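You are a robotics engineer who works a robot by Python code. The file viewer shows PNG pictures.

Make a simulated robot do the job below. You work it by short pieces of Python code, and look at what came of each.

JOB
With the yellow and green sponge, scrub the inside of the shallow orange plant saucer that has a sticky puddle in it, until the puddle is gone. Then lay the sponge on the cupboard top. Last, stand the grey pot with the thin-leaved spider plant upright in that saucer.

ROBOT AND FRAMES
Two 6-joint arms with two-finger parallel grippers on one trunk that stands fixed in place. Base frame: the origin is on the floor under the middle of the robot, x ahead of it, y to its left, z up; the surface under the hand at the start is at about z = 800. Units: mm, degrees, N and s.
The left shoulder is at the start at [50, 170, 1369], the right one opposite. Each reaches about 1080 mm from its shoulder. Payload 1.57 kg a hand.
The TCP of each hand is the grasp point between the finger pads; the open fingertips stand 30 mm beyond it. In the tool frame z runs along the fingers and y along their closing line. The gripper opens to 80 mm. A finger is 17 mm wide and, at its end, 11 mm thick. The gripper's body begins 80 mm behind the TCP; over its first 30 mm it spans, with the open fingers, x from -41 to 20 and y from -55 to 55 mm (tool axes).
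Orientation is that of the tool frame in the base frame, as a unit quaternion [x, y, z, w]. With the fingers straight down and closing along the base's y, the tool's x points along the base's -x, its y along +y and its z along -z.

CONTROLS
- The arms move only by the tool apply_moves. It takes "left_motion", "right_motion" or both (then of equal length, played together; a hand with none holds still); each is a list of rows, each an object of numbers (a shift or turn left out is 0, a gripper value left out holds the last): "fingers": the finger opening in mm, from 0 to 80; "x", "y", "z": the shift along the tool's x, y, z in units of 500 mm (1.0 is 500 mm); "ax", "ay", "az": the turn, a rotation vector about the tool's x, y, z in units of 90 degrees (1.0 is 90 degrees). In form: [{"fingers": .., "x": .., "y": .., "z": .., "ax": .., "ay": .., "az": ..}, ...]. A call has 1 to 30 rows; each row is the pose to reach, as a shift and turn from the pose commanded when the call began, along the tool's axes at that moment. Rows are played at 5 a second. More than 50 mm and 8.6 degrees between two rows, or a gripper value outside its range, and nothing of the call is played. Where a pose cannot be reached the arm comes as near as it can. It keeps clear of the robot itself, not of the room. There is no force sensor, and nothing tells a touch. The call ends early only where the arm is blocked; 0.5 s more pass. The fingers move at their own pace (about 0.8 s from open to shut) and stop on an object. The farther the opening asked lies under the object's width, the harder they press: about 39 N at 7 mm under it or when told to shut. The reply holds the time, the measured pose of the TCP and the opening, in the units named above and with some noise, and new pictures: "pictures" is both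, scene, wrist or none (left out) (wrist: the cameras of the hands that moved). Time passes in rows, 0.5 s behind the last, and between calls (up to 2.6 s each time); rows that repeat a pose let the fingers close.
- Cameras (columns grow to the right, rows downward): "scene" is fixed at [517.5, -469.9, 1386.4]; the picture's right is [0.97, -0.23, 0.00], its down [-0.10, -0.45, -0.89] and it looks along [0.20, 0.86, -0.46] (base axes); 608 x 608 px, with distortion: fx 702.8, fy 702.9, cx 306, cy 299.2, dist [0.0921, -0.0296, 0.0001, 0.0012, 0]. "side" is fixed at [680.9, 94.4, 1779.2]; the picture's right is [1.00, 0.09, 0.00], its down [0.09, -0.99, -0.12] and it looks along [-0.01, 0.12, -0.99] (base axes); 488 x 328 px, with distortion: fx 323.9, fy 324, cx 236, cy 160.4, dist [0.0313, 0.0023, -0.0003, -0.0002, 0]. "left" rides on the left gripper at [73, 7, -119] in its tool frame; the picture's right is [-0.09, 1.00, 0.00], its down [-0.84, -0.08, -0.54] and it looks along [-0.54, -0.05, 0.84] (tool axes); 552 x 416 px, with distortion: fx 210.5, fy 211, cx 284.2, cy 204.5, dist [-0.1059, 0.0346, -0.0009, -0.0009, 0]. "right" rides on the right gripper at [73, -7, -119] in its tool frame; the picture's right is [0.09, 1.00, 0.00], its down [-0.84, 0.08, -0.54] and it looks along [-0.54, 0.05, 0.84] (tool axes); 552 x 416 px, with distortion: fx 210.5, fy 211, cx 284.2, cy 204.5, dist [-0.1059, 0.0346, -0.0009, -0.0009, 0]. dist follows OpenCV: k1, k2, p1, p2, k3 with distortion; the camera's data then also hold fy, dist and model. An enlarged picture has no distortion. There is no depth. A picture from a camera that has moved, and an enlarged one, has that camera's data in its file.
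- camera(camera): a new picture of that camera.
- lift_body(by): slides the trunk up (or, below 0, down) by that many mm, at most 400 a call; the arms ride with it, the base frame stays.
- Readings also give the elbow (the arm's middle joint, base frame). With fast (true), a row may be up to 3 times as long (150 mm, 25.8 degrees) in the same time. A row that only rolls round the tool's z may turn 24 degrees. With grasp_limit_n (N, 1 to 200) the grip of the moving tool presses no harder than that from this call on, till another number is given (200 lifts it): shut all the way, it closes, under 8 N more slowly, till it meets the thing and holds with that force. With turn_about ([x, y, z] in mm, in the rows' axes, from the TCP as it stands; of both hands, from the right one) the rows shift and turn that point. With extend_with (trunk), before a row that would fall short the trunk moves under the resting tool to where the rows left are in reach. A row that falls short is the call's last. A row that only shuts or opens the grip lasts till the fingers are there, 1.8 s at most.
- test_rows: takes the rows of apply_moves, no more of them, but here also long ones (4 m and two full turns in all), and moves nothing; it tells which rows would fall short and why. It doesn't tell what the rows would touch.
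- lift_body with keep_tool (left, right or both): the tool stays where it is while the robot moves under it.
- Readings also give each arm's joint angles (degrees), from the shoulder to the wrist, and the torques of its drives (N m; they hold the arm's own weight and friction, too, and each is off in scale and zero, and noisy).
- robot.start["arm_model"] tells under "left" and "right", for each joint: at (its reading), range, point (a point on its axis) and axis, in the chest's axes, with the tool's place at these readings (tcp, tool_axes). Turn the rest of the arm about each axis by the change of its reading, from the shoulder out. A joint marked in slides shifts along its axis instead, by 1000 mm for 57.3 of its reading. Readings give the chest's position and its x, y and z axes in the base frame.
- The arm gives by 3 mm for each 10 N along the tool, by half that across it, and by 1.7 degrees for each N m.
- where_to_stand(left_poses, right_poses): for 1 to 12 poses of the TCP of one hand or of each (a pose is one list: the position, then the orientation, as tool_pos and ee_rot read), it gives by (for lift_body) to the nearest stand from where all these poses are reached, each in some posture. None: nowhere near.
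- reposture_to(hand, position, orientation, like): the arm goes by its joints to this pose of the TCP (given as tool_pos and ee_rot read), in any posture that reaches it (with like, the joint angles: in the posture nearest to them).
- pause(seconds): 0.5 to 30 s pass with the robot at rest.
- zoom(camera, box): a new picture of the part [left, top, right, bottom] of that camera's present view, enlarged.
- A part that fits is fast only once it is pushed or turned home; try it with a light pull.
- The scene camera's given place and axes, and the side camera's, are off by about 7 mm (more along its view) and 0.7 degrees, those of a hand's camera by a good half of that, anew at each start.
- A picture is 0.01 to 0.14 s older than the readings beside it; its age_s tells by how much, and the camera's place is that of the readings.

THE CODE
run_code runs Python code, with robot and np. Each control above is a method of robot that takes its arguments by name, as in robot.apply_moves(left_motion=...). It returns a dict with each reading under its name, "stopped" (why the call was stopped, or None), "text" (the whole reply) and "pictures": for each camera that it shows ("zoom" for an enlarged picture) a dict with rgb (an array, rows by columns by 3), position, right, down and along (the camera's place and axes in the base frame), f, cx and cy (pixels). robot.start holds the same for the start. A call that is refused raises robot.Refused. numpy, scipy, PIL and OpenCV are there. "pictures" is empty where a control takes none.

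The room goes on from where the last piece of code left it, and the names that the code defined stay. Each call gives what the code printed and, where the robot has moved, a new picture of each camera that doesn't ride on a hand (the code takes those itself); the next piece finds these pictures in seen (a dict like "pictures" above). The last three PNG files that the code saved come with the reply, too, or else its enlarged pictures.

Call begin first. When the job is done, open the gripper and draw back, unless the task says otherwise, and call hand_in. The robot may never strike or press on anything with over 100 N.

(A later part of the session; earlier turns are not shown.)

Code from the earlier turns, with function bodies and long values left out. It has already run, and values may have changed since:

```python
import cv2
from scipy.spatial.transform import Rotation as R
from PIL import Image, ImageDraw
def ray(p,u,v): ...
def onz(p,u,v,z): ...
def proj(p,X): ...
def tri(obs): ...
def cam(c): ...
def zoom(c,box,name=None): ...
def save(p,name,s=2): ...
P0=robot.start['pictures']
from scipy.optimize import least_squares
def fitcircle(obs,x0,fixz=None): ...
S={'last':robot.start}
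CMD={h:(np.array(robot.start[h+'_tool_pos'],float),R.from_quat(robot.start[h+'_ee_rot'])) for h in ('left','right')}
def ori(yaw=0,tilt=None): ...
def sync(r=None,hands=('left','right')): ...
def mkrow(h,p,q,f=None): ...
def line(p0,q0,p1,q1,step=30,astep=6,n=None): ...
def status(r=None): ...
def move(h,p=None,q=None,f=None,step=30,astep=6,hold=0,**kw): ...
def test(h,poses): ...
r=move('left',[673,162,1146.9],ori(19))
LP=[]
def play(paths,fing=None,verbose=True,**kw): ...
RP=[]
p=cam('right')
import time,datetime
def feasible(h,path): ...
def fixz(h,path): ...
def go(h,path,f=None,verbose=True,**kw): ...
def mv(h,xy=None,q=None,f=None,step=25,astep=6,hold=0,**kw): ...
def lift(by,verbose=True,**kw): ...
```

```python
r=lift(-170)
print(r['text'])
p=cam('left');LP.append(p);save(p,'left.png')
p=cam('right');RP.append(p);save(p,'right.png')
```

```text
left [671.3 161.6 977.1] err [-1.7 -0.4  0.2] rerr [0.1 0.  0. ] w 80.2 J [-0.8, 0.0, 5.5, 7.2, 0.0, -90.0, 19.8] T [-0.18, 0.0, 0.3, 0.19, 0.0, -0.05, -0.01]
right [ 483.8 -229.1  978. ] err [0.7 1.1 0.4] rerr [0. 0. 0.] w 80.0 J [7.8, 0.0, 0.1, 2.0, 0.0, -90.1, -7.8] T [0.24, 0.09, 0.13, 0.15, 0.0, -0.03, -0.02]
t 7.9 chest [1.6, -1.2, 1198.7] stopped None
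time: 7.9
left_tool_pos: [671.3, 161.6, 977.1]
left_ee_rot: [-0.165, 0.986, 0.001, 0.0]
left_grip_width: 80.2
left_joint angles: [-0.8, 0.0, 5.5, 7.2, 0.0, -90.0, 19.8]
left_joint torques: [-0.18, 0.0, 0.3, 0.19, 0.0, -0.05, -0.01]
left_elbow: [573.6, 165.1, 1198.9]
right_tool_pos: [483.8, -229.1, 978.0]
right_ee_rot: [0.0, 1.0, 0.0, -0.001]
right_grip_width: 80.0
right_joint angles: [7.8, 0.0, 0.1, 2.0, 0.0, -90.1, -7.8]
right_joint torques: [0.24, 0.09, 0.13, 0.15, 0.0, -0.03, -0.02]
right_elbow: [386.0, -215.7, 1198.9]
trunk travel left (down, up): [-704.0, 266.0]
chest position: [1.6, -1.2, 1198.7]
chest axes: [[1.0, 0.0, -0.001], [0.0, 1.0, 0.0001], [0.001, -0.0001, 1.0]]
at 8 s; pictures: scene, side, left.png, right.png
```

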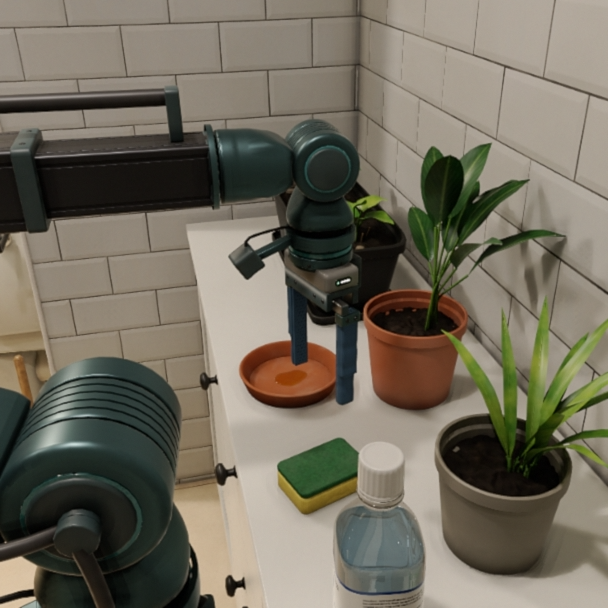

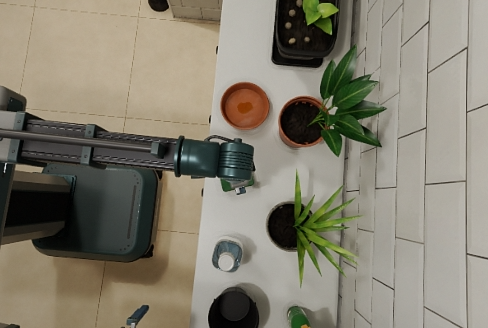

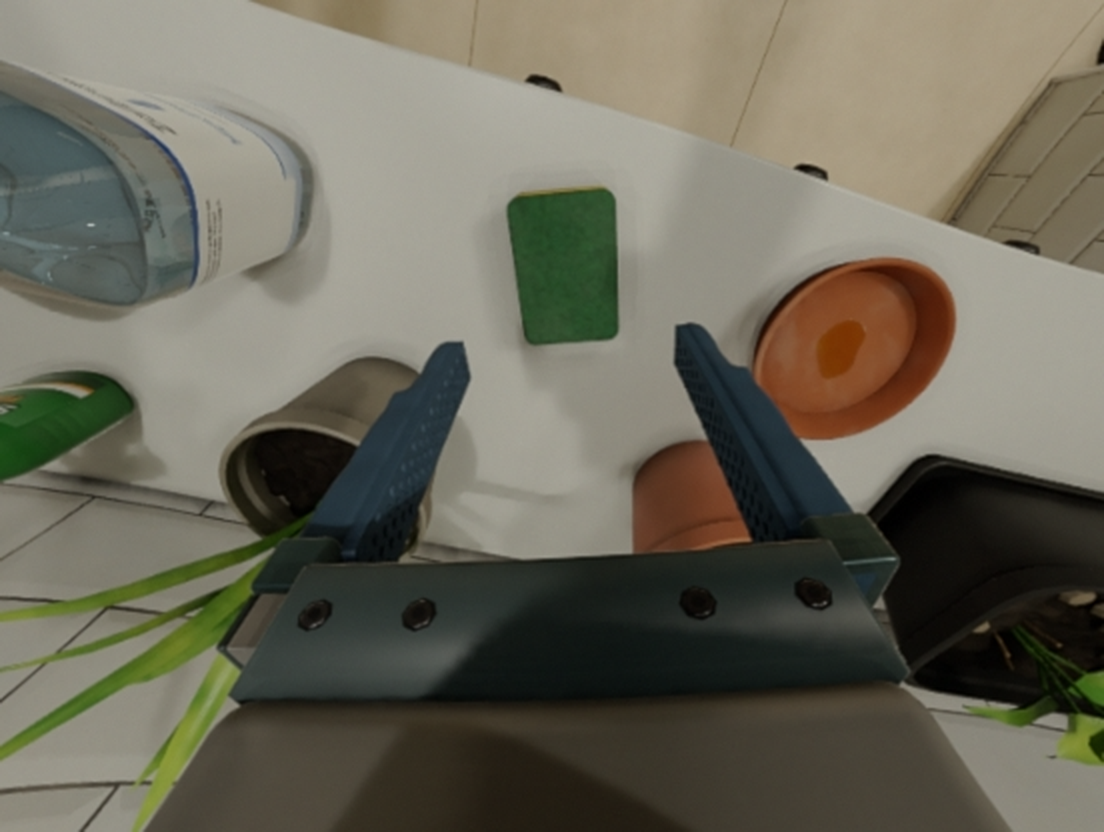

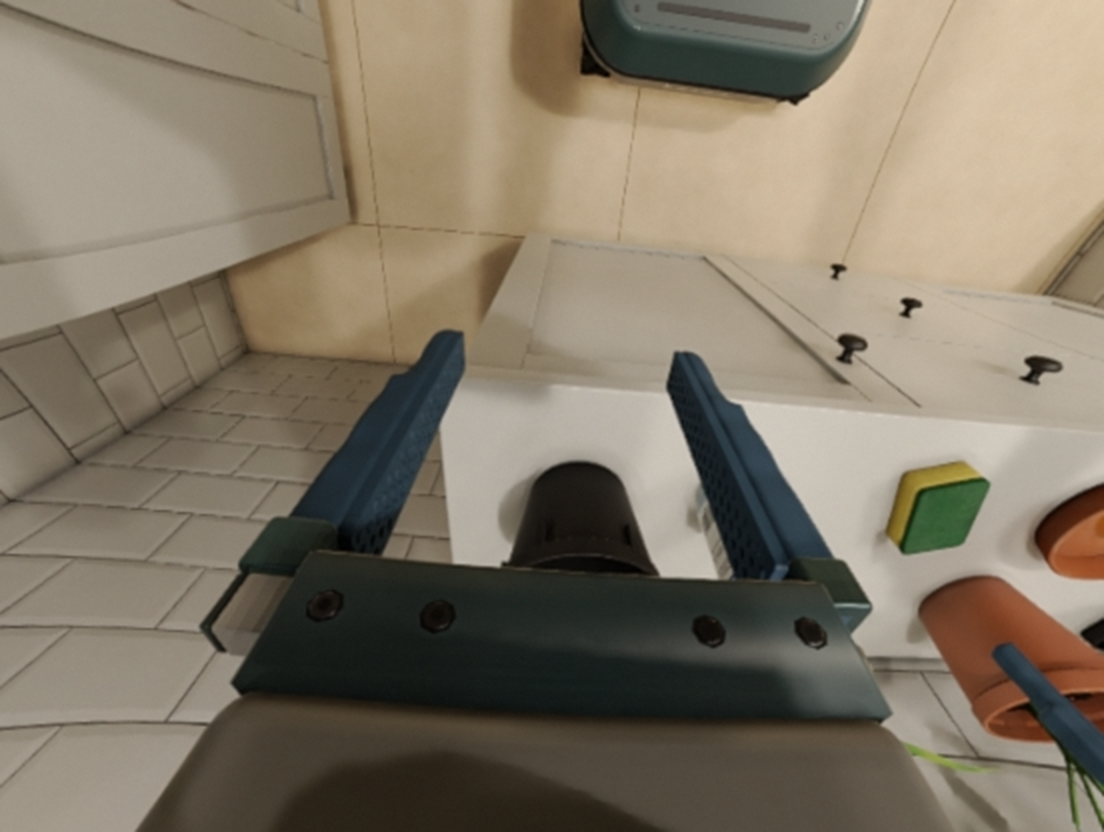

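```python
def snap(h='left',lst=None):
    p=cam(h); p['tp']=np.array(S['last'][h+'_tool_pos']); p['tq']=R.from_quat(S['last'][h+'_ee_rot']); p['cmd']=CMD[h]
    if lst is not None: lst.append(p)
    return p
CAL=[]
snap('left',CAL)
for xy,yaw in (([640,270],0),([683,379],0),([683,330],60),([700,250],-50),([673,162],19)):
    mv('left',xy,ori(yaw),hold=1); snap('left',CAL)
W=np.vstack([np.hstack([p['rgb'] for p in CAL[i:i+2]]) for i in (0,2,4)])
Image.fromarray(W).save('cal.png')
```

```text
left [639.4 271.6 977. ] err [-0.6  1.6  0.1] rerr [ 0.   0.1 -0.1] w 80.2 J [9.7, 0.0, 4.8, 6.5, 0.0, -90.2, -9.8] T [-0.35, 0.0, -0.26, -0.33, -0.1, -0.05, 0.03]
right [ 482.5 -228.8  978.1] err [-0.6  1.4  0.5] rerr [0. 0. 0.] w 80.0 J [7.8, 0.0, 0.1, 1.9, 0.0, -90.1, -7.8] T [-0.18, 0.09, -0.14, 0.09, -0.01, -0.01, 0.0]
t 9.5 chest [1.6, -1.1, 1198.6] stopped None
left [684.8 380.2 977.6] err [1.8 1.2 0.7] rerr [ 0.   0.1 -0.1] w 80.2 J [18.4, 0.0, 6.9, 8.5, 0.0, -90.2, -18.5] T [-0.44, -0.02, -0.02, -0.11, -0.09, 0.07, 0.04]
right [ 482.6 -228.7  977.6] err [-0.5  1.5  0. ] rerr [0. 0. 0.] w 80.0 J [7.8, 0.0, 0.1, 1.9, 0.0, -90.1, -7.8] T [-0.17, 0.09, -0.18, 0.08, 0.0, -0.01, -0.02]
t 11.0 chest [0.9, 0.2, 1197.4] stopped None
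left [683.1 330.2 976.3] err [ 0.1  0.2 -0.6] rerr [0.  0.2 0. ] w 80.2 J [14.2, 0.0, 6.4, 8.0, 0.0, -90.0, 46.0] T [0.13, 0.0, 0.17, 0.07, -0.04, -0.11, -0.06]
right [ 482.6 -228.7  977.6] err [-0.5  1.5  0. ] rerr [0. 0. 0.] w 80.0 J [7.8, 0.0, 0.1, 1.9, 0.0, -90.1, -7.8] T [0.19, 0.08, -0.28, -0.18, 0.01, 0.01, -0.02]
t 13.4 chest [1.0, 0.1, 1197.4] stopped None
left [699.1 249.9 976.3] err [-0.9 -0.1 -0.6] rerr [-0.   0.3  0.1] w 80.2 J [7.0, 0.0, 6.6, 8.0, 0.0, -90.1, -56.9] T [-0.01, 0.0, -0.29, 0.11, 0.01, -0.07, 0.01]
right [ 482.6 -228.8  977.6] err [-0.5  1.4  0. ] rerr [0. 0. 0.] w 80.0 J [7.8, 0.0, 0.1, 1.9, 0.0, -90.1, -7.8] T [0.22, 0.09, -0.38, -0.11, 0.01, 0.01, -0.02]
t 17.6 chest [1.0, 0.0, 1197.4] stopped None
left [673.6 162.  977. ] err [0.6 0.  0.1] rerr [0.  0.  0.1] w 80.2 J [-0.7, 0.0, 5.7, 7.0, 0.0, -90.1, 19.8] T [-0.4, 0.04, -0.29, 0.13, -0.04, 0.01, 0.02]
right [ 482.6 -228.8  977.6] err [-0.5  1.4  0. ] rerr [0. 0. 0.] w 80.0 J [7.8, 0.0, 0.1, 1.9, 0.0, -90.1, -7.8] T [0.23, 0.08, -0.08, -0.4, 0.0, 0.01, -0.02]
t 20.5 chest [1.0, 0.0, 1197.4] stopped None
at 21 s; pictures: scene, side, cal.png
```

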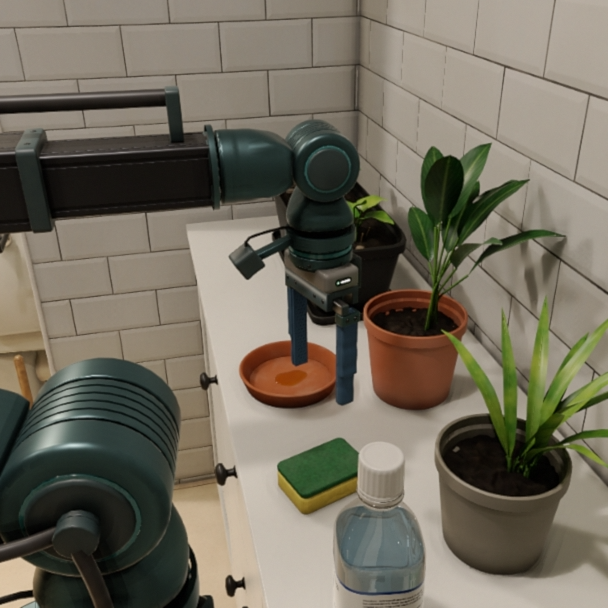

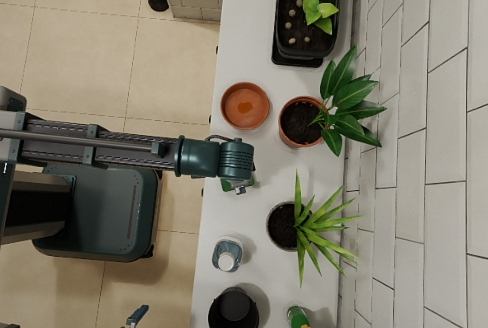

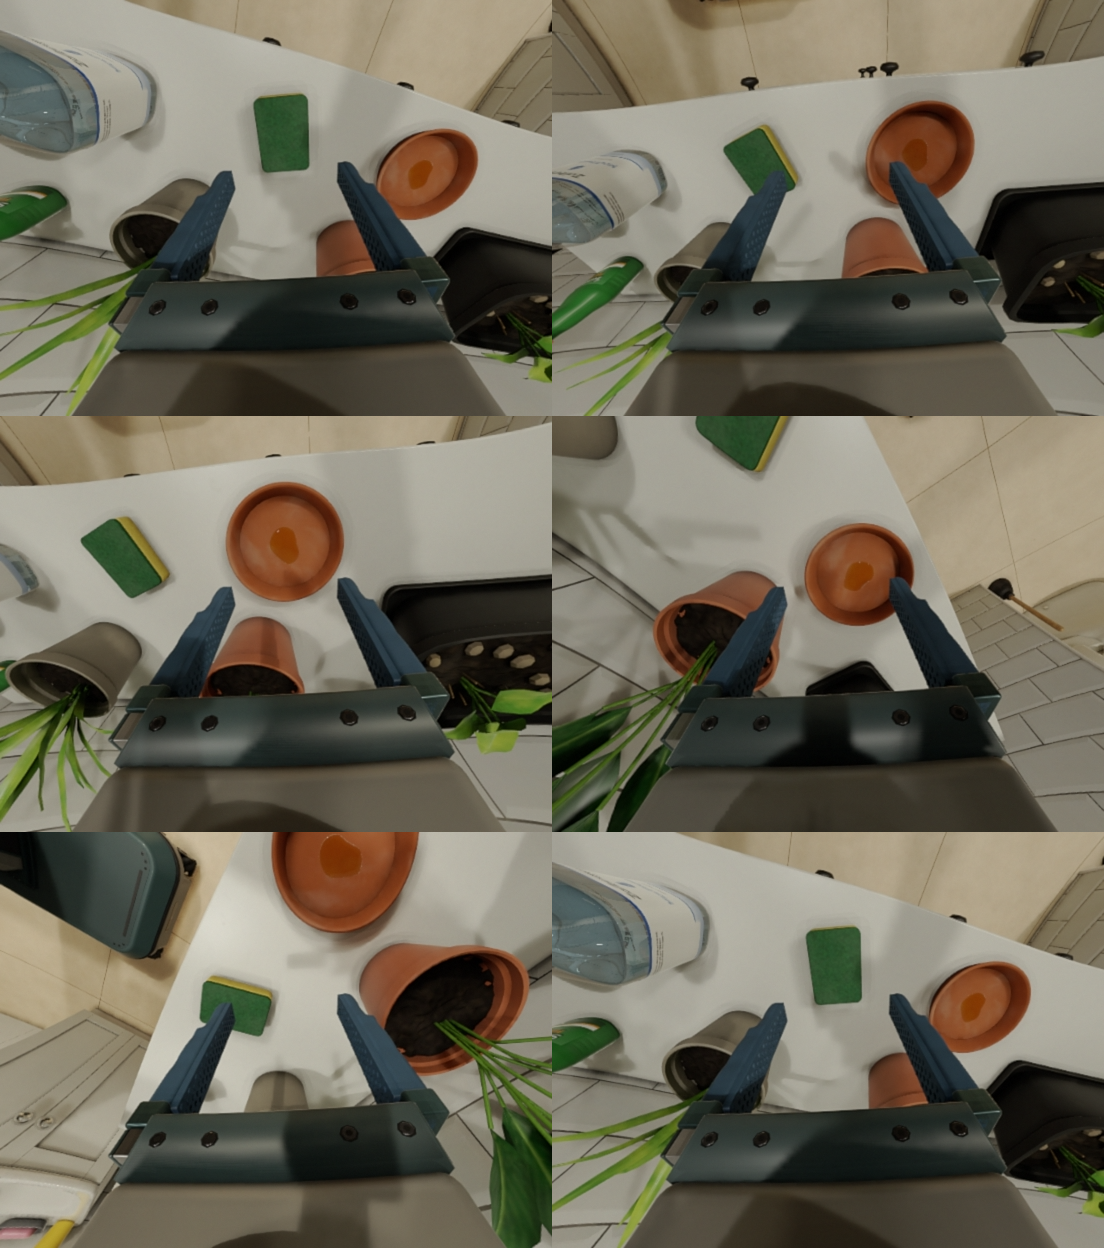

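```python
def rays(p,uv):
    K=np.array([[p['f'],0,p['cx']],[0,p.get('fy',p['f']),p['cy']],[0,0,1.]])
    d=np.array(p['dist'],float) if p.get('dist',None) is not None else np.zeros(5)
    xy=cv2.undistortPointsIter(np.array(uv,float).reshape(-1,1,2),K,d,None,None,(3,100,1e-9))[:,0]
    return np.c_[xy,np.ones(len(xy))]
def corr(p,c):
    q=dict(p); M=np.stack([p['right'],p['down'],p['along']],1)
    q['position']=np.array(p['position'])+M@c[:3]
    M2=M@R.from_rotvec(np.radians(c[3:6])).as_matrix()
    q['right'],q['down'],q['along']=M2.T; return q
def planepts(p,rc,z):
    M=np.stack([p['right'],p['down'],p['along']],1); r=rc@M.T; o=np.array(p['position'])
    return o+r*((z-o[2])/r[:,2])[:,None]
def contour(p,kind,seed,S_=4):
    im=cv2.resize(p['rgb'],None,fx=S_,fy=S_,interpolation=cv2.INTER_CUBIC).astype(float)
    r,g,b=im[...,0],im[...,1],im[...,2]
    if kind=='orange': m=(r-g)>0.27*r+5
    else: m=(g-r>12)&(g-b>8)
    blue=cv2.dilate(((b-r)>10).astype(np.uint8)&(b>g).astype(np.uint8),np.ones((8*S_//2+1,)*2,np.uint8))>0
    n,lab=cv2.connectedComponents(m.astype(np.uint8))
    u,v=(np.array(seed)*S_).astype(int)
    if not(0<=u<lab.shape[1] and 0<=v<lab.shape[0]) or lab[v,u]==0: return np.zeros((0,2))
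    cs,_=cv2.findContours((lab==lab[v,u]).astype(np.uint8),cv2.RETR_EXTERNAL,cv2.CHAIN_APPROX_NONE)
    c=max(cs,key=len)[:,0]
    c=c[~blue[c[:,1],c[:,0]]&(c[:,1]>4)&(c[:,0]>4)&(c[:,0]<lab.shape[1]-5)]
    return ((c+0.5)/S_-0.5)[::12]
views=CAL+[LP[0],P0['left']]
data=[]
for p in views:
    a=contour(p,'orange',proj(p,[683,379,808])[0]); b=contour(p,'green',proj(p,[660,162,830])[0])
    data.append((p,rays(p,a) if len(a) else None,rays(p,b) if len(b) else None)); print(len(a),len(b))
def sdbox(X,q,rad=6):
    d=X[:,:2]-q[:2]; a=np.radians(q[3]); l=np.abs(np.c_[d@[np.cos(a),np.sin(a)],d@[-np.sin(a),np.cos(a)]])-[q[4]/2-rad,q[5]/2-rad]
    return np.linalg.norm(np.maximum(l,0),axis=1)+np.minimum(l.max(1),0)-rad
def res(x,split=False):
    out=[]
    for p,a,b in data:
        pc=corr(p,x[:6])
        if a is not None:
            X=planepts(pc,a,x[8]); out.append(np.hypot(X[:,0]-x[6],X[:,1]-x[7])-x[9])
        if b is not None:
            out.append(sdbox(planepts(pc,b,x[12]),x[10:16]))
    if split: return out
    return np.concatenate(out+[x[:3]/1.5,x[3:6]/0.15])
s=least_squares(res,[0]*6+[683,379,828,73,673,162,830,19,92,62],loss='cauchy',f_scale=1)
np.set_printoptions(precision=2,suppress=True)
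print(s.x[:6],s.x[6:10],s.x[10:]); print([round(float(np.median(np.abs(o))),2) for o in res(s.x,True)])
CL=s.x[:6]
```

```text
79 79
102 51
113 66
104 0
85 0
78 79
60 52
67 60
[-2.53  2.6   0.23 -0.23  0.4  -0.56] [679.53 379.46 825.82  74.3 ] [674.05 159.07 827.64  18.89  94.34  64.57]
[2.2, 0.41, 1.31, 0.53, 0.49, 0.34, 0.53, 0.34, 2.2, 0.71, 0.56, 0.36, 0.55, 0.74]
at 21 s; pictures: none, as the robot has not moved
```

```python
mv('left',[674,159.5],ori(19),hold=1)
lift(-105)
p=snap('left',CAL);save(p,'left.png')
zoom('scene',[240,340,420,520],'z1.png')
```

```text
left [673.3 159.9 977.5] err [-0.7  0.4  0.6] rerr [0.09 0.13 0.11] w 80.2 J [-1.0, 0.0, 5.7, 7.0, 0.0, -90.1, 20.0] T [-0.37, 0.0, 0.12, 0.06, -0.01, -0.03, 0.02]
right [ 482.6 -228.9  977.6] err [-0.5  1.3  0. ] rerr [0. 0. 0.] w 80.0 J [7.8, 0.0, 0.1, 1.9, 0.0, -90.1, -7.8] T [0.07, 0.08, 0.01, -0.01, 0.0, 0.0, -0.02]
t 21.1 chest [1.0, -0.2, 1197.4] stopped None
left [673.3 159.2 871.3] err [-0.7 -0.3 -0.6] rerr [-0.02  0.11  0.11] w 80.2 J [-1.0, 0.0, 5.7, 7.0, 0.0, -90.0, 20.0] T [0.1, 0.02, 0.19, 0.11, 0.01, -0.06, -0.02]
right [ 482.9 -230.4  872.2] err [-0.2 -0.2 -0.4] rerr [0. 0. 0.] w 80.0 J [7.8, 0.0, 0.1, 1.9, 0.0, -90.1, -7.8] T [-0.25, 0.09, 0.24, 0.15, -0.04, -0.04, 0.01]
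t 22.8 chest [2.1, -0.1, 1093.8] stopped None
at 23 s; pictures: scene, side, left.png, z1.png
```

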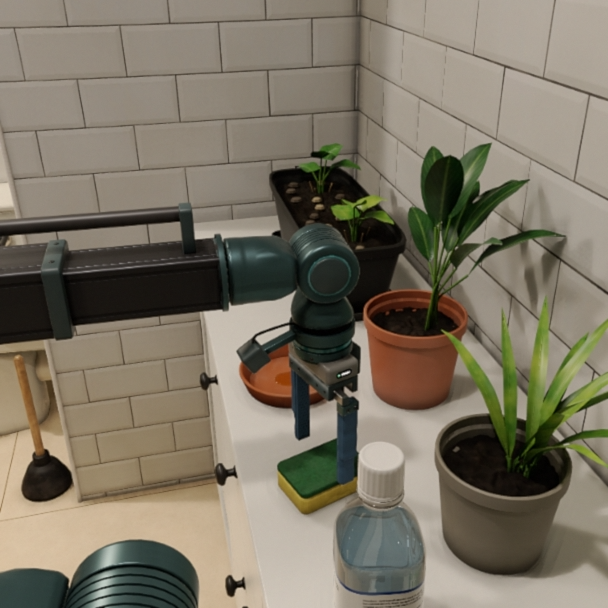

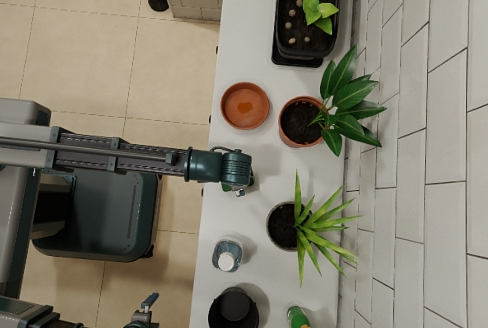

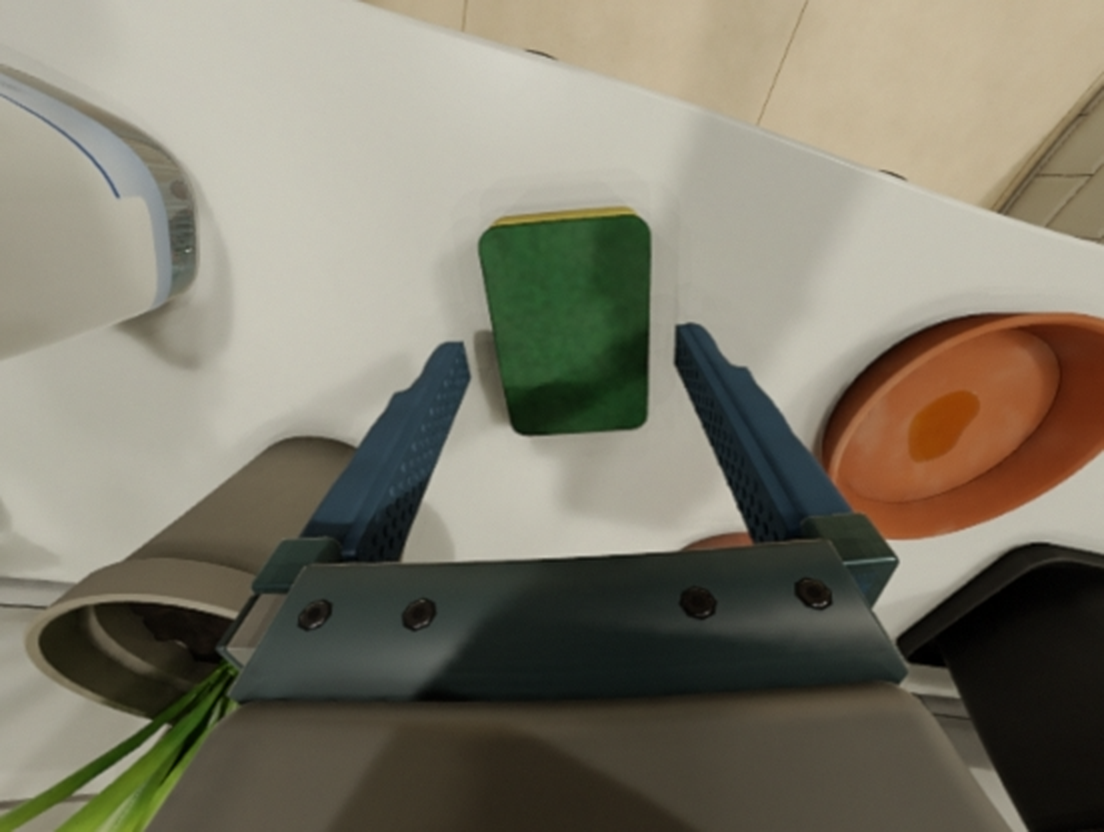

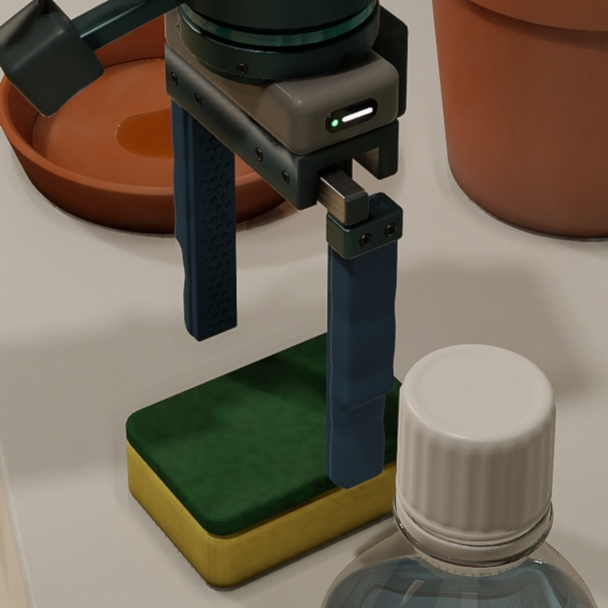

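```python
def totool(p,X): return p['tq'].inv().apply(np.array(X)-p['tp'])
for name,pc in (('raw',p),('cor',corr(p,CL))):
    print(name,[totool(p,onz(pc,u/2-0.25,v/2-0.25,p['tp'][2]-30)) for u,v in ((462,342),(470,376),(676,326),(675,360))])
    b=contour(p,'green',proj(p,[660,162,830])[0])
    for z in (826,828,830):
        X=planepts(pc,rays(p,b),z)
        s2=least_squares(lambda q:sdbox(X,[q[0],q[1],0,q[2],q[3],q[4]]),[674,159,19,92,62]); print(z,s2.x,totool(p,[*s2.x[:2],z]))
```

```text
raw [array([ 12.55, -41.19,  30.01]), array([ -2.42, -41.29,  29.98]), array([11.39, 41.33, 30.04]), array([-2.98, 41.45, 30.01])]
826 [670.21 158.81  18.31  95.04  64.41] [ 2.95  0.63 45.31]
828 [669.39 158.6   18.31  93.9   63.64] [ 3.81  0.7  43.31]
830 [668.56 158.38  18.31  92.76  62.86] [ 4.67  0.77 41.31]
cor [array([  8.7, -43.6,  30. ]), array([ -6.44, -43.53,  29.97]), array([ 8.54, 39.73, 30.03]), array([-6.  , 40.04, 30.  ])]
826 [674.14 158.18  19.    96.07  64.98] [-0.55 -1.25 45.3 ]
828 [673.31 157.95  18.99  94.92  64.21] [ 0.32 -1.19 43.3 ]
830 [672.47 157.73  18.99  93.78  63.43] [ 1.18 -1.14 41.3 ]
at 23 s; pictures: none, as the robot has not moved
```

```python
lift(-31)
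r=mv('left',f=50,hold=5,grasp_limit_n=30)
p=snap('left');save(p,'left.png')
zoom('scene',[240,360,420,540],'z1.png')
```

```text
left [673.3 159.4 839.7] err [-0.7 -0.1 -1.2] rerr [-0.02  0.11  0.11] w 80.2 J [-1.0, 0.0, 5.7, 7.0, 0.0, -90.0, 20.0] T [0.42, -0.02, -0.2, -0.24, 0.01, -0.03, -0.02]
right [ 483.4 -228.7  840.3] err [ 0.3  1.5 -1.3] rerr [0. 0. 0.] w 80.0 J [7.7, 0.0, 0.1, 1.9, 0.0, -90.1, -7.7] T [-0.15, 0.09, -0.02, -0.23, 0.0, -0.01, -0.01]
t 23.7 chest [1.1, 1.2, 1060.8] stopped None
left [674.2 160.4 841.7] err [0.2 0.9 0.8] rerr [0.08 0.24 0.11] w 49.4 J [-1.0, 0.0, 5.7, 7.1, 0.0, -90.2, 19.9] T [0.11, 0.01, -0.05, -0.07, 0.0, -0.05, -0.01]
right [ 482.7 -228.9  840.9] err [-0.4  1.3 -0.7] rerr [0. 0. 0.] w 80.0 J [7.7, 0.0, 0.1, 1.9, 0.0, -90.1, -7.7] T [0.17, 0.09, -0.4, -0.11, 0.0, 0.0, -0.02]
t 26.3 chest [0.9, -0.1, 1061.8] stopped None
at 26 s; pictures: scene, side, left.png, z1.png
```

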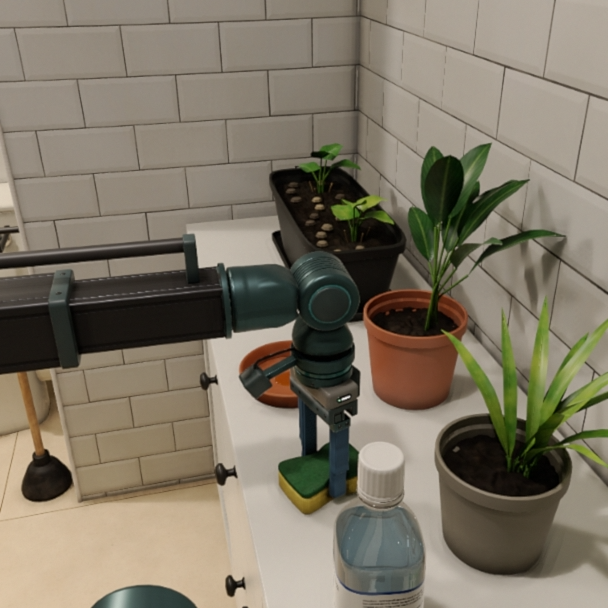

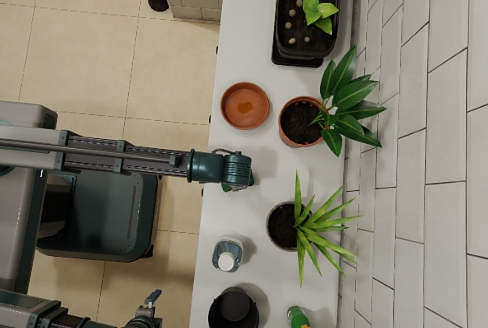

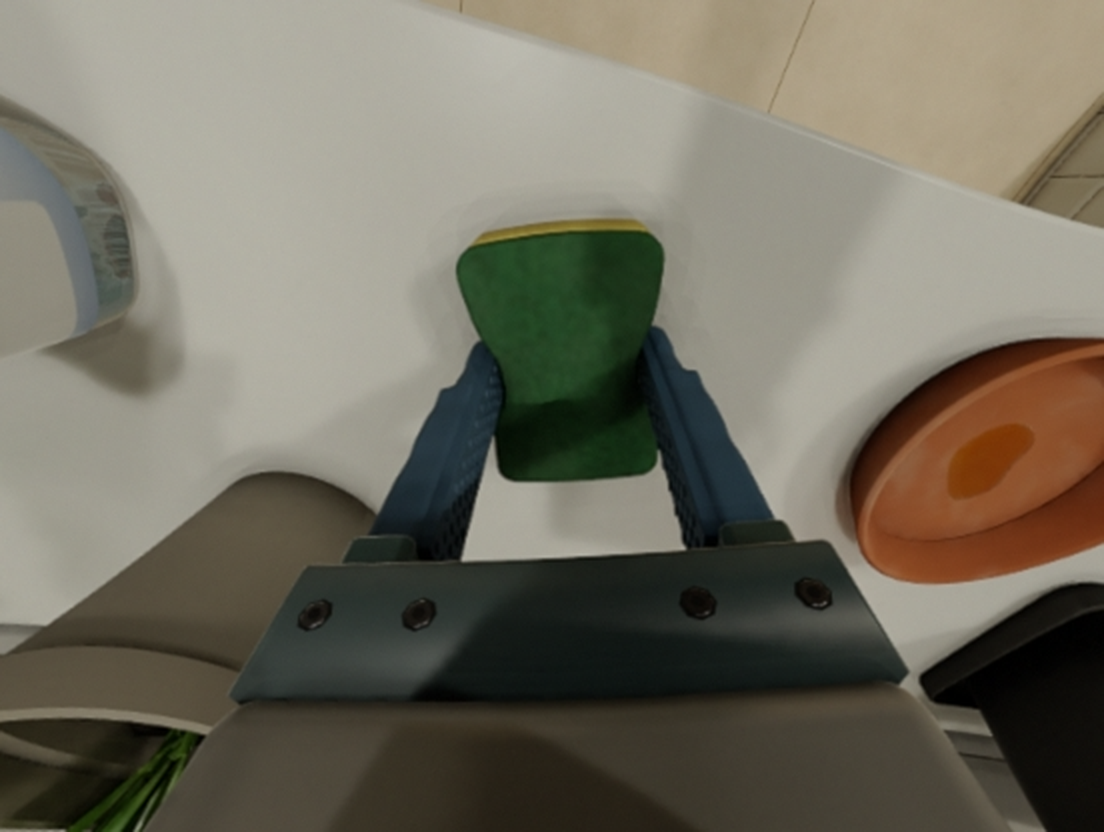

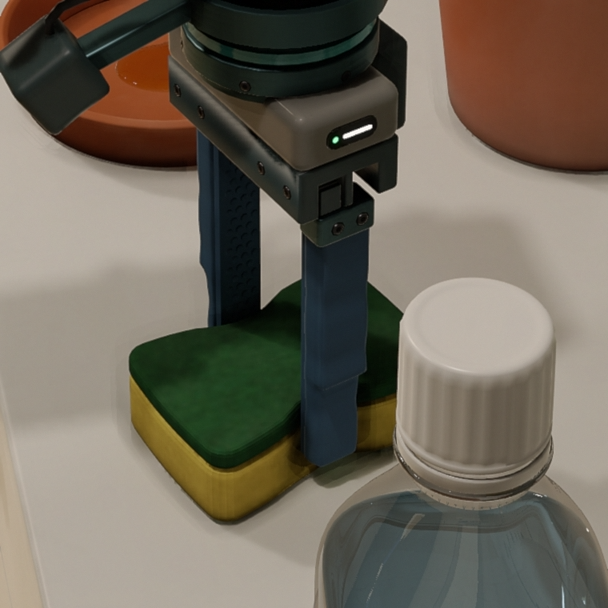

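```python
r=mv('left',f=42,hold=4,grasp_limit_n=30)
lift(55)
p=snap('left');save(p,'left.png')
zoom('scene',[240,340,420,520],'z1.png')
```

```text
left [674.  160.3 841.7] err [0.  0.8 0.8] rerr [-0.02  0.11  0.11] w 42.7 J [-1.0, 0.0, 5.7, 7.0, 0.1, -90.0, 19.9] T [0.0, -0.01, 0.09, -0.3, 0.0, -0.06, -0.01]
right [ 482.7 -228.9  840.9] err [-0.4  1.3 -0.7] rerr [0. 0. 0.] w 80.0 J [7.7, 0.0, 0.1, 1.9, 0.0, -90.1, -7.7] T [0.15, 0.08, 0.12, -0.1, 0.0, 0.0, -0.02]
t 27.7 chest [0.8, -0.1, 1061.8] stopped None
left [673.8 159.1 895.9] err [-0.2 -0.4 -0. ] rerr [-0.02  0.11  0.11] w 42.8 J [-1.0, 0.0, 5.7, 7.0, 0.1, -90.0, 20.0] T [0.27, -0.01, -0.29, -0.39, 0.02, 0.0, -0.02]
right [ 482.5 -229.8  896.4] err [-0.6  0.4 -0.2] rerr [0. 0. 0.] w 80.0 J [7.8, 0.0, 0.1, 1.9, 0.0, -90.1, -7.8] T [0.0, 0.09, -0.03, 0.03, 0.0, -0.02, -0.02]
t 28.9 chest [0.8, 0.1, 1116.9] stopped None
at 29 s; pictures: scene, side, left.png, z1.png
```

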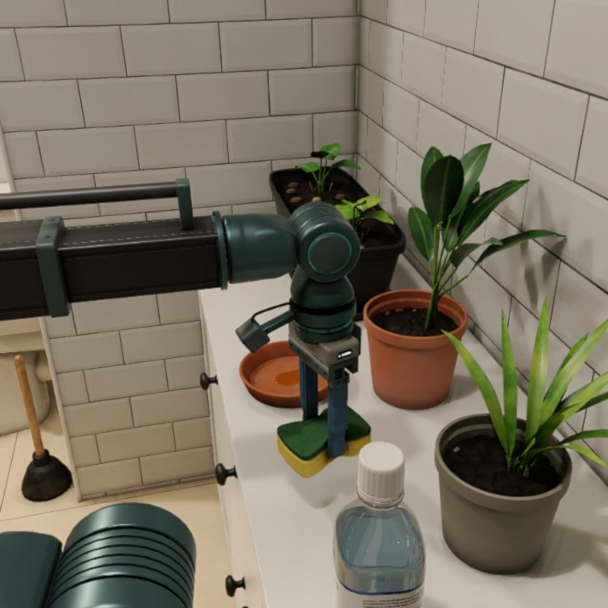

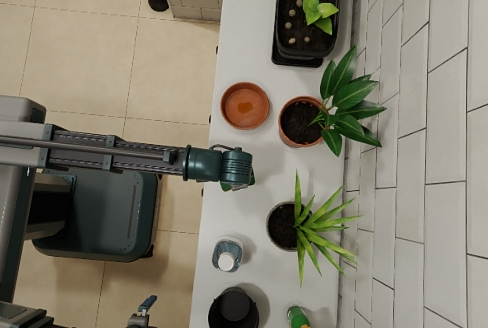

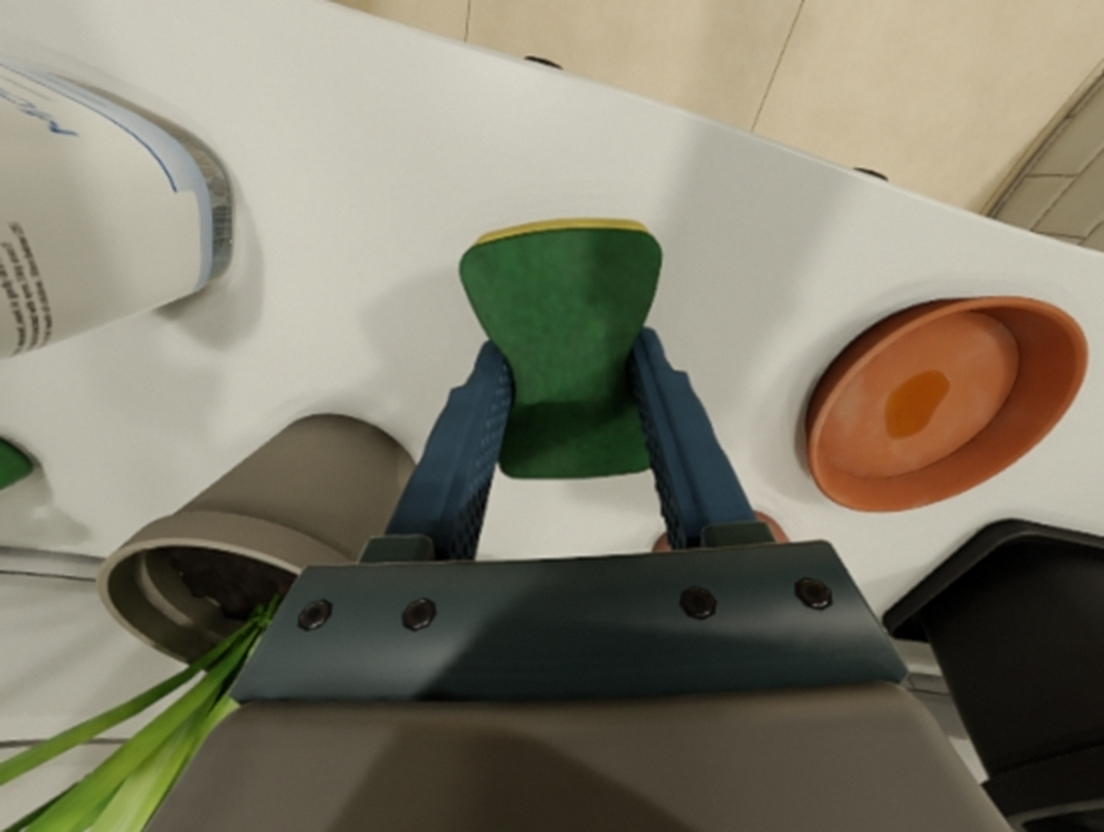

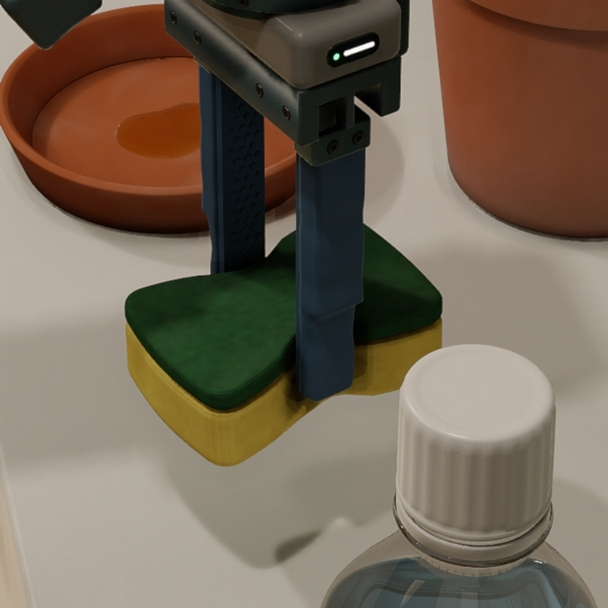

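```python
def puddle_c(p,X=(680,378,806)):
    S_=4
    im=cv2.resize(p['rgb'],None,fx=S_,fy=S_,interpolation=cv2.INTER_CUBIC).astype(float)
    u,v=(proj(corr(p,CL),X)[0]*S_).astype(int)
    ratio=cv2.GaussianBlur(im[...,2]/(im[...,0]+1),(0,0),2)
    th=ratio[v,u]+0.10
    n,lab=cv2.connectedComponents((ratio<th).astype(np.uint8))
    m=lab==lab[v,u]
    cs,_=cv2.findContours(m.astype(np.uint8),cv2.RETR_EXTERNAL,cv2.CHAIN_APPROX_NONE)
    c=(max(cs,key=len)[:,0]+.5)/S_-.5
    X=planepts(corr(p,CL),rays(p,c),806)
    M=cv2.moments(X[:,:2].astype(np.float32)); C=np.array([M['m10']/M['m00'],M['m01']/M['m00'],806])
    return C,abs(M['m00']),X
obs=[]
for q in CAL+[p,LP[0],P0['left']]:
    C,A,X=puddle_c(q); print(C,round(A),X[:,:2].min(0),X[:,:2].max(0))
    if 700<A<1700: obs.append((corr(q,CL),*proj(corr(q,CL),C)[0]))
print(tri(obs))
mv('left',[680,379.5],ori(19),hold=1)
p=snap('left');save(p,'left.png')
zoom('scene',[210,290,380,460],'z1.png')
```

```text
[679.97 383.56 806.  ] 1248 [657.16 363.9 ] [704.49 401.2 ]
[678.83 381.52 806.  ] 1339 [655.24 361.35] [704.77 399.37]
[679.36 380.15 806.  ] 1152 [656.52 361.03] [703.05 397.04]
[679.41 379.59 806.  ] 1198 [656.62 360.09] [703.49 397.26]
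[678.69 379.8  806.  ] 1242 [655.86 360.3 ] [702.96 397.87]
[680.17 384.4  806.  ] 1249 [657.19 364.8 ] [704.21 402.2 ]
[678.68 382.52 806.  ] 1303 [655.31 362.57] [703.14 400.72]
[681.1  383.55 806.  ] 1250 [658.1 363.9] [705.12 401.33]
[678.95 380.26 806.  ] 1089 [657.28 361.94] [702.2  397.24]
[678.59 380.06 806.  ] 1195 [656.13 361.2 ] [701.97 398.04]
(array([678.66, 379.54, 809.24]), [1.1, 1.3, 0.7, 1.2, 0.6, 1.7, 1.2, 1.2, 0.9, 0.8])
left [680.4 379.7 896.3] err [0.4 0.2 0.4] rerr [0.23 0.04 0.11] w 42.8 J [18.3, 0.0, 6.9, 8.1, -0.2, -89.9, 0.7] T [-0.38, -0.04, -0.22, -0.29, -0.09, 0.04, 0.02]
right [ 482.5 -229.6  896.5] err [-0.6  0.6 -0.1] rerr [0. 0. 0.] w 80.0 J [7.8, 0.0, 0.1, 1.9, 0.0, -90.1, -7.8] T [-0.13, 0.09, 0.1, 0.07, 0.0, 0.0, -0.02]
t 31.3 chest [0.8, 0.4, 1116.9] stopped None
at 31 s; pictures: scene, side, left.png, z1.png
```

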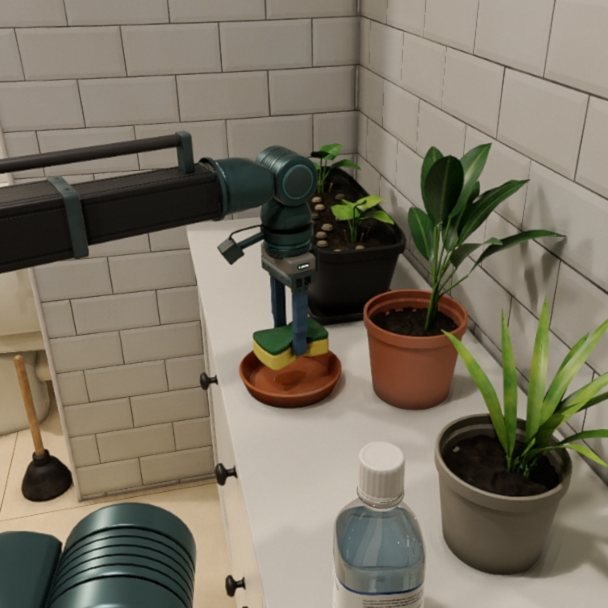

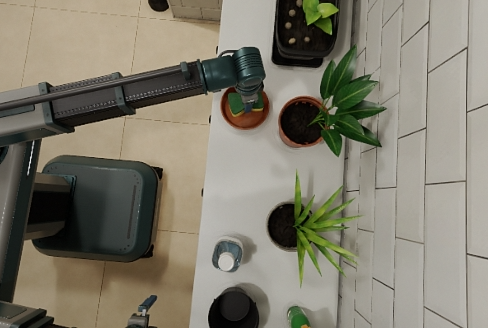

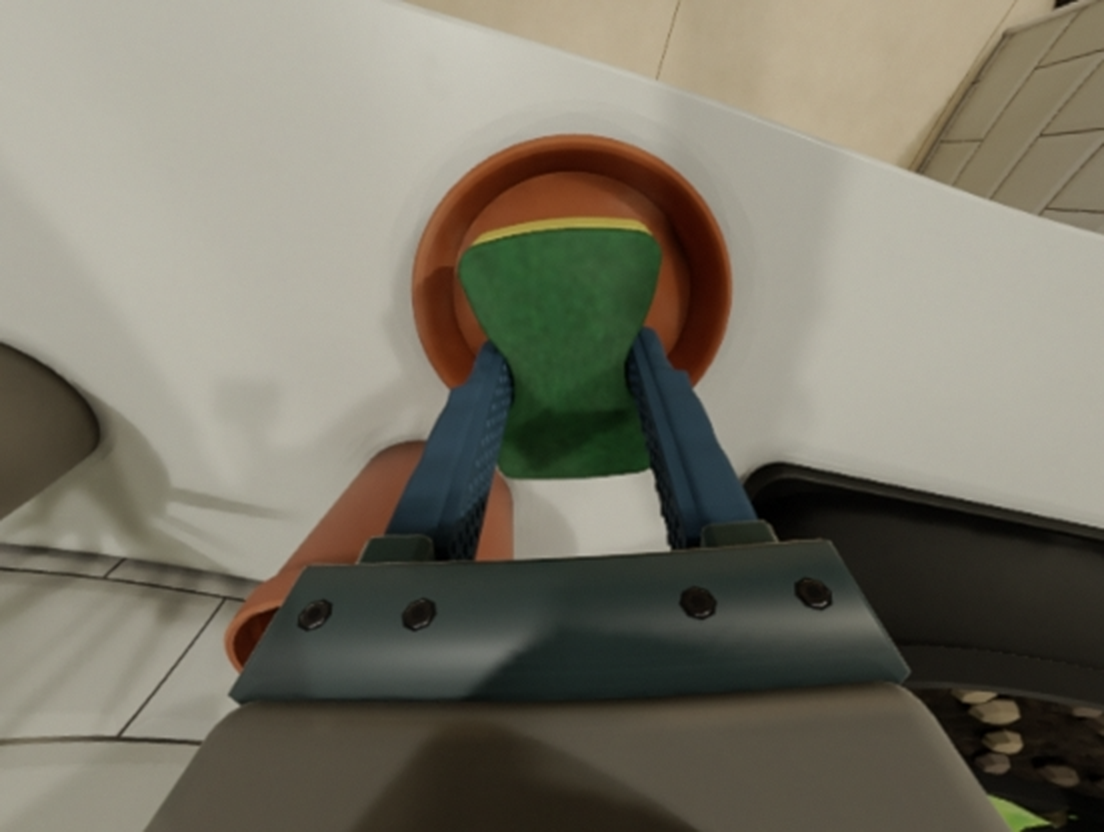

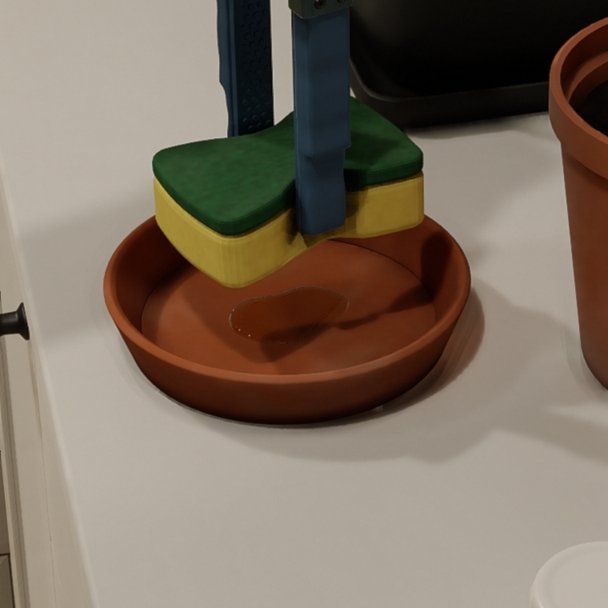

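```python
lift(-45)
ZB=[220,300,370,420]
za=zoom('scene',ZB,'z1.png'); pa=snap('left')
lift(-4)
zb=zoom('scene',ZB,'z2.png'); pb=snap('left');save(pb,'left.png')
```

```text
left [681.1 379.  851.5] err [ 1.1 -0.5  0.6] rerr [0.23 0.04 0.11] w 42.8 J [18.3, 0.0, 6.9, 8.2, -0.2, -89.9, 0.7] T [-0.13, -0.01, 0.18, 0.16, -0.02, -0.02, 0.0]
right [ 482.7 -227.9  851.2] err [-0.4  2.3 -0.4] rerr [0. 0. 0.] w 80.0 J [7.8, 0.0, 0.1, 1.9, 0.0, -90.1, -7.8] T [0.37, 0.08, 0.14, 0.21, 0.0, -0.02, -0.01]
t 32.4 chest [1.8, -0.2, 1071.8] stopped None
left [681.8 378.3 846.8] err [ 1.8 -1.2 -0.1] rerr [0.23 0.04 0.  ] w 43.2 J [18.3, 0.0, 6.9, 8.2, -0.2, -89.9, 0.7] T [-0.07, 0.0, -0.6, -0.67, 0.0, -0.1, 0.01]
right [ 482.8 -228.8  847.4] err [-0.3  1.4 -0.2] rerr [0. 0. 0.] w 80.0 J [7.8, 0.0, 0.1, 1.9, 0.0, -90.1, -7.8] T [-0.22, 0.09, -0.35, -0.24, -0.02, 0.03, 0.01]
t 33.8 chest [0.9, 0.4, 1067.2] stopped None
at 35 s; pictures: scene, side, z1.png, z2.png, left.png
```

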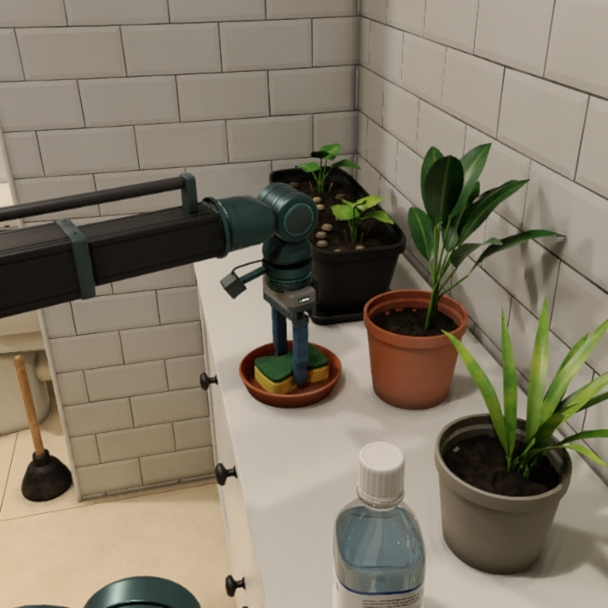

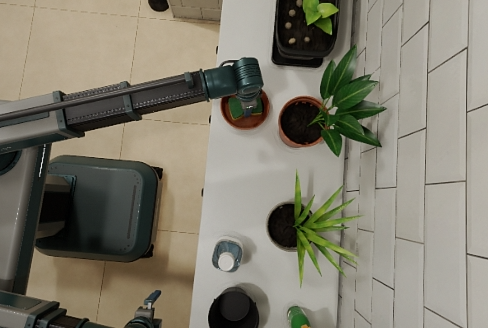

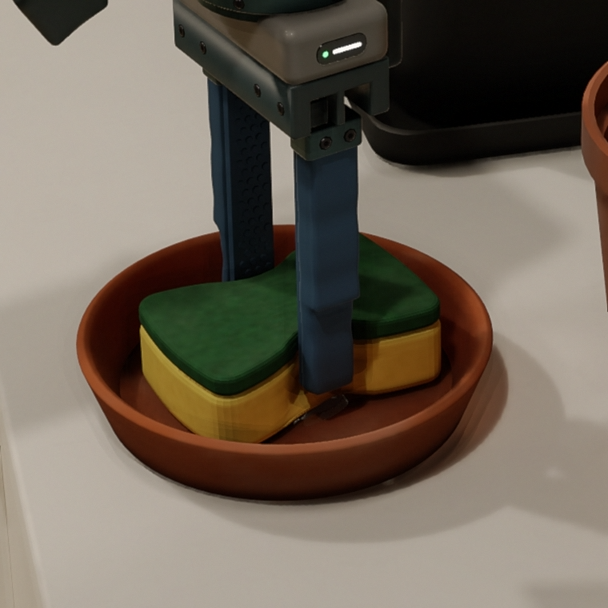

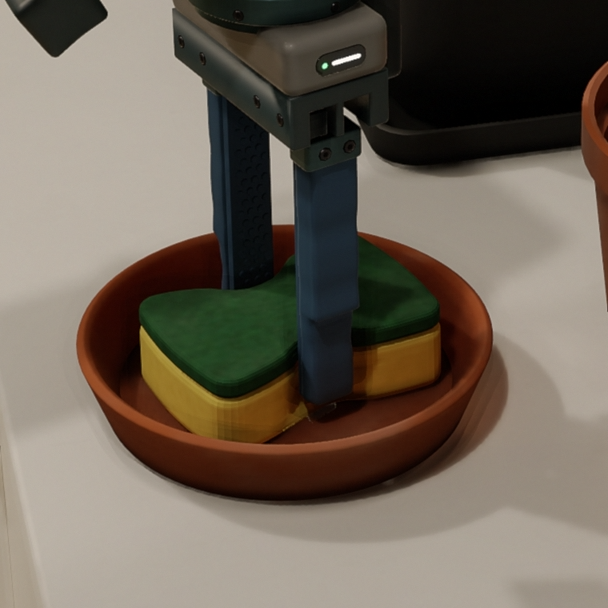

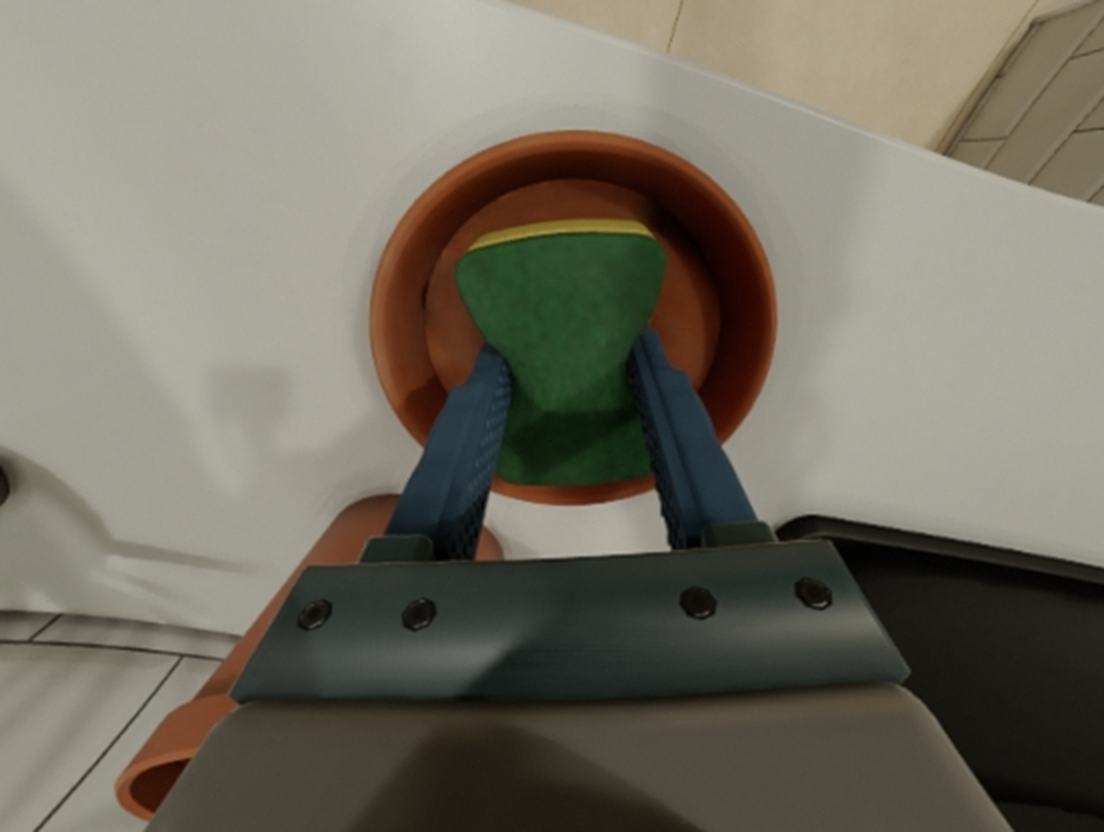

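```python
lift(-2)
def scrub(c,rad=6,n=24,per=6,yaw0=19,amp=0,yper=12,sgn=1,**kw):
    z=CMD['left'][0][2]; path=[]
    for i in range(n):
        a=sgn*2*np.pi*i/per
        path.append((np.array([c[0]+rad*np.cos(a),c[1]+rad*np.sin(a),z]),ori(yaw0+amp*np.sin(2*np.pi*(i+1)/yper))))
    path.append((np.array([c[0],c[1],z]),ori(yaw0)))
    return go('left',path,**kw)
scrub([680,379.5],rad=6,n=24)
zb=zoom('scene',ZB,'z2.png'); pb=snap('left');save(pb,'left.png')
```

```text
left [680.2 378.7 845.6] err [ 0.2 -0.8  0.7] rerr [0.23 0.04 0.  ] w 43.1 J [18.3, 0.0, 6.9, 8.1, -0.2, -89.9, 0.7] T [0.48, 0.01, -0.35, -0.39, -0.06, -0.1, -0.02]
right [ 482.4 -229.6  846.5] err [-0.7  0.6  0.9] rerr [0. 0. 0.] w 80.0 J [7.7, 0.0, 0.1, 1.9, 0.0, -90.1, -7.7] T [-0.25, 0.08, -0.35, -0.32, 0.0, 0.01, 0.0]
t 36.9 chest [1.1, 0.8, 1066.8] stopped None
left [679.5 377.2 845.2] err [-0.5 -2.3  0.3] rerr [0.09 0.13 0.  ] w 42.8 J [18.2, 0.0, 6.9, 8.1, 0.0, -90.1, 0.7] T [1.76, 0.03, 0.21, 0.4, -0.42, 0.14, -0.06]
right [ 482.4 -229.1  846.3] err [-0.7  1.1  0.7] rerr [0. 0. 0.] w 80.0 J [7.8, 0.0, 0.1, 1.9, 0.0, -90.1, -7.8] T [0.33, 0.08, -0.18, 0.14, 0.01, -0.01, -0.01]
t 42.2 chest [1.2, 0.7, 1066.3] stopped None
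at 42 s; pictures: scene, side, z2.png, left.png
```

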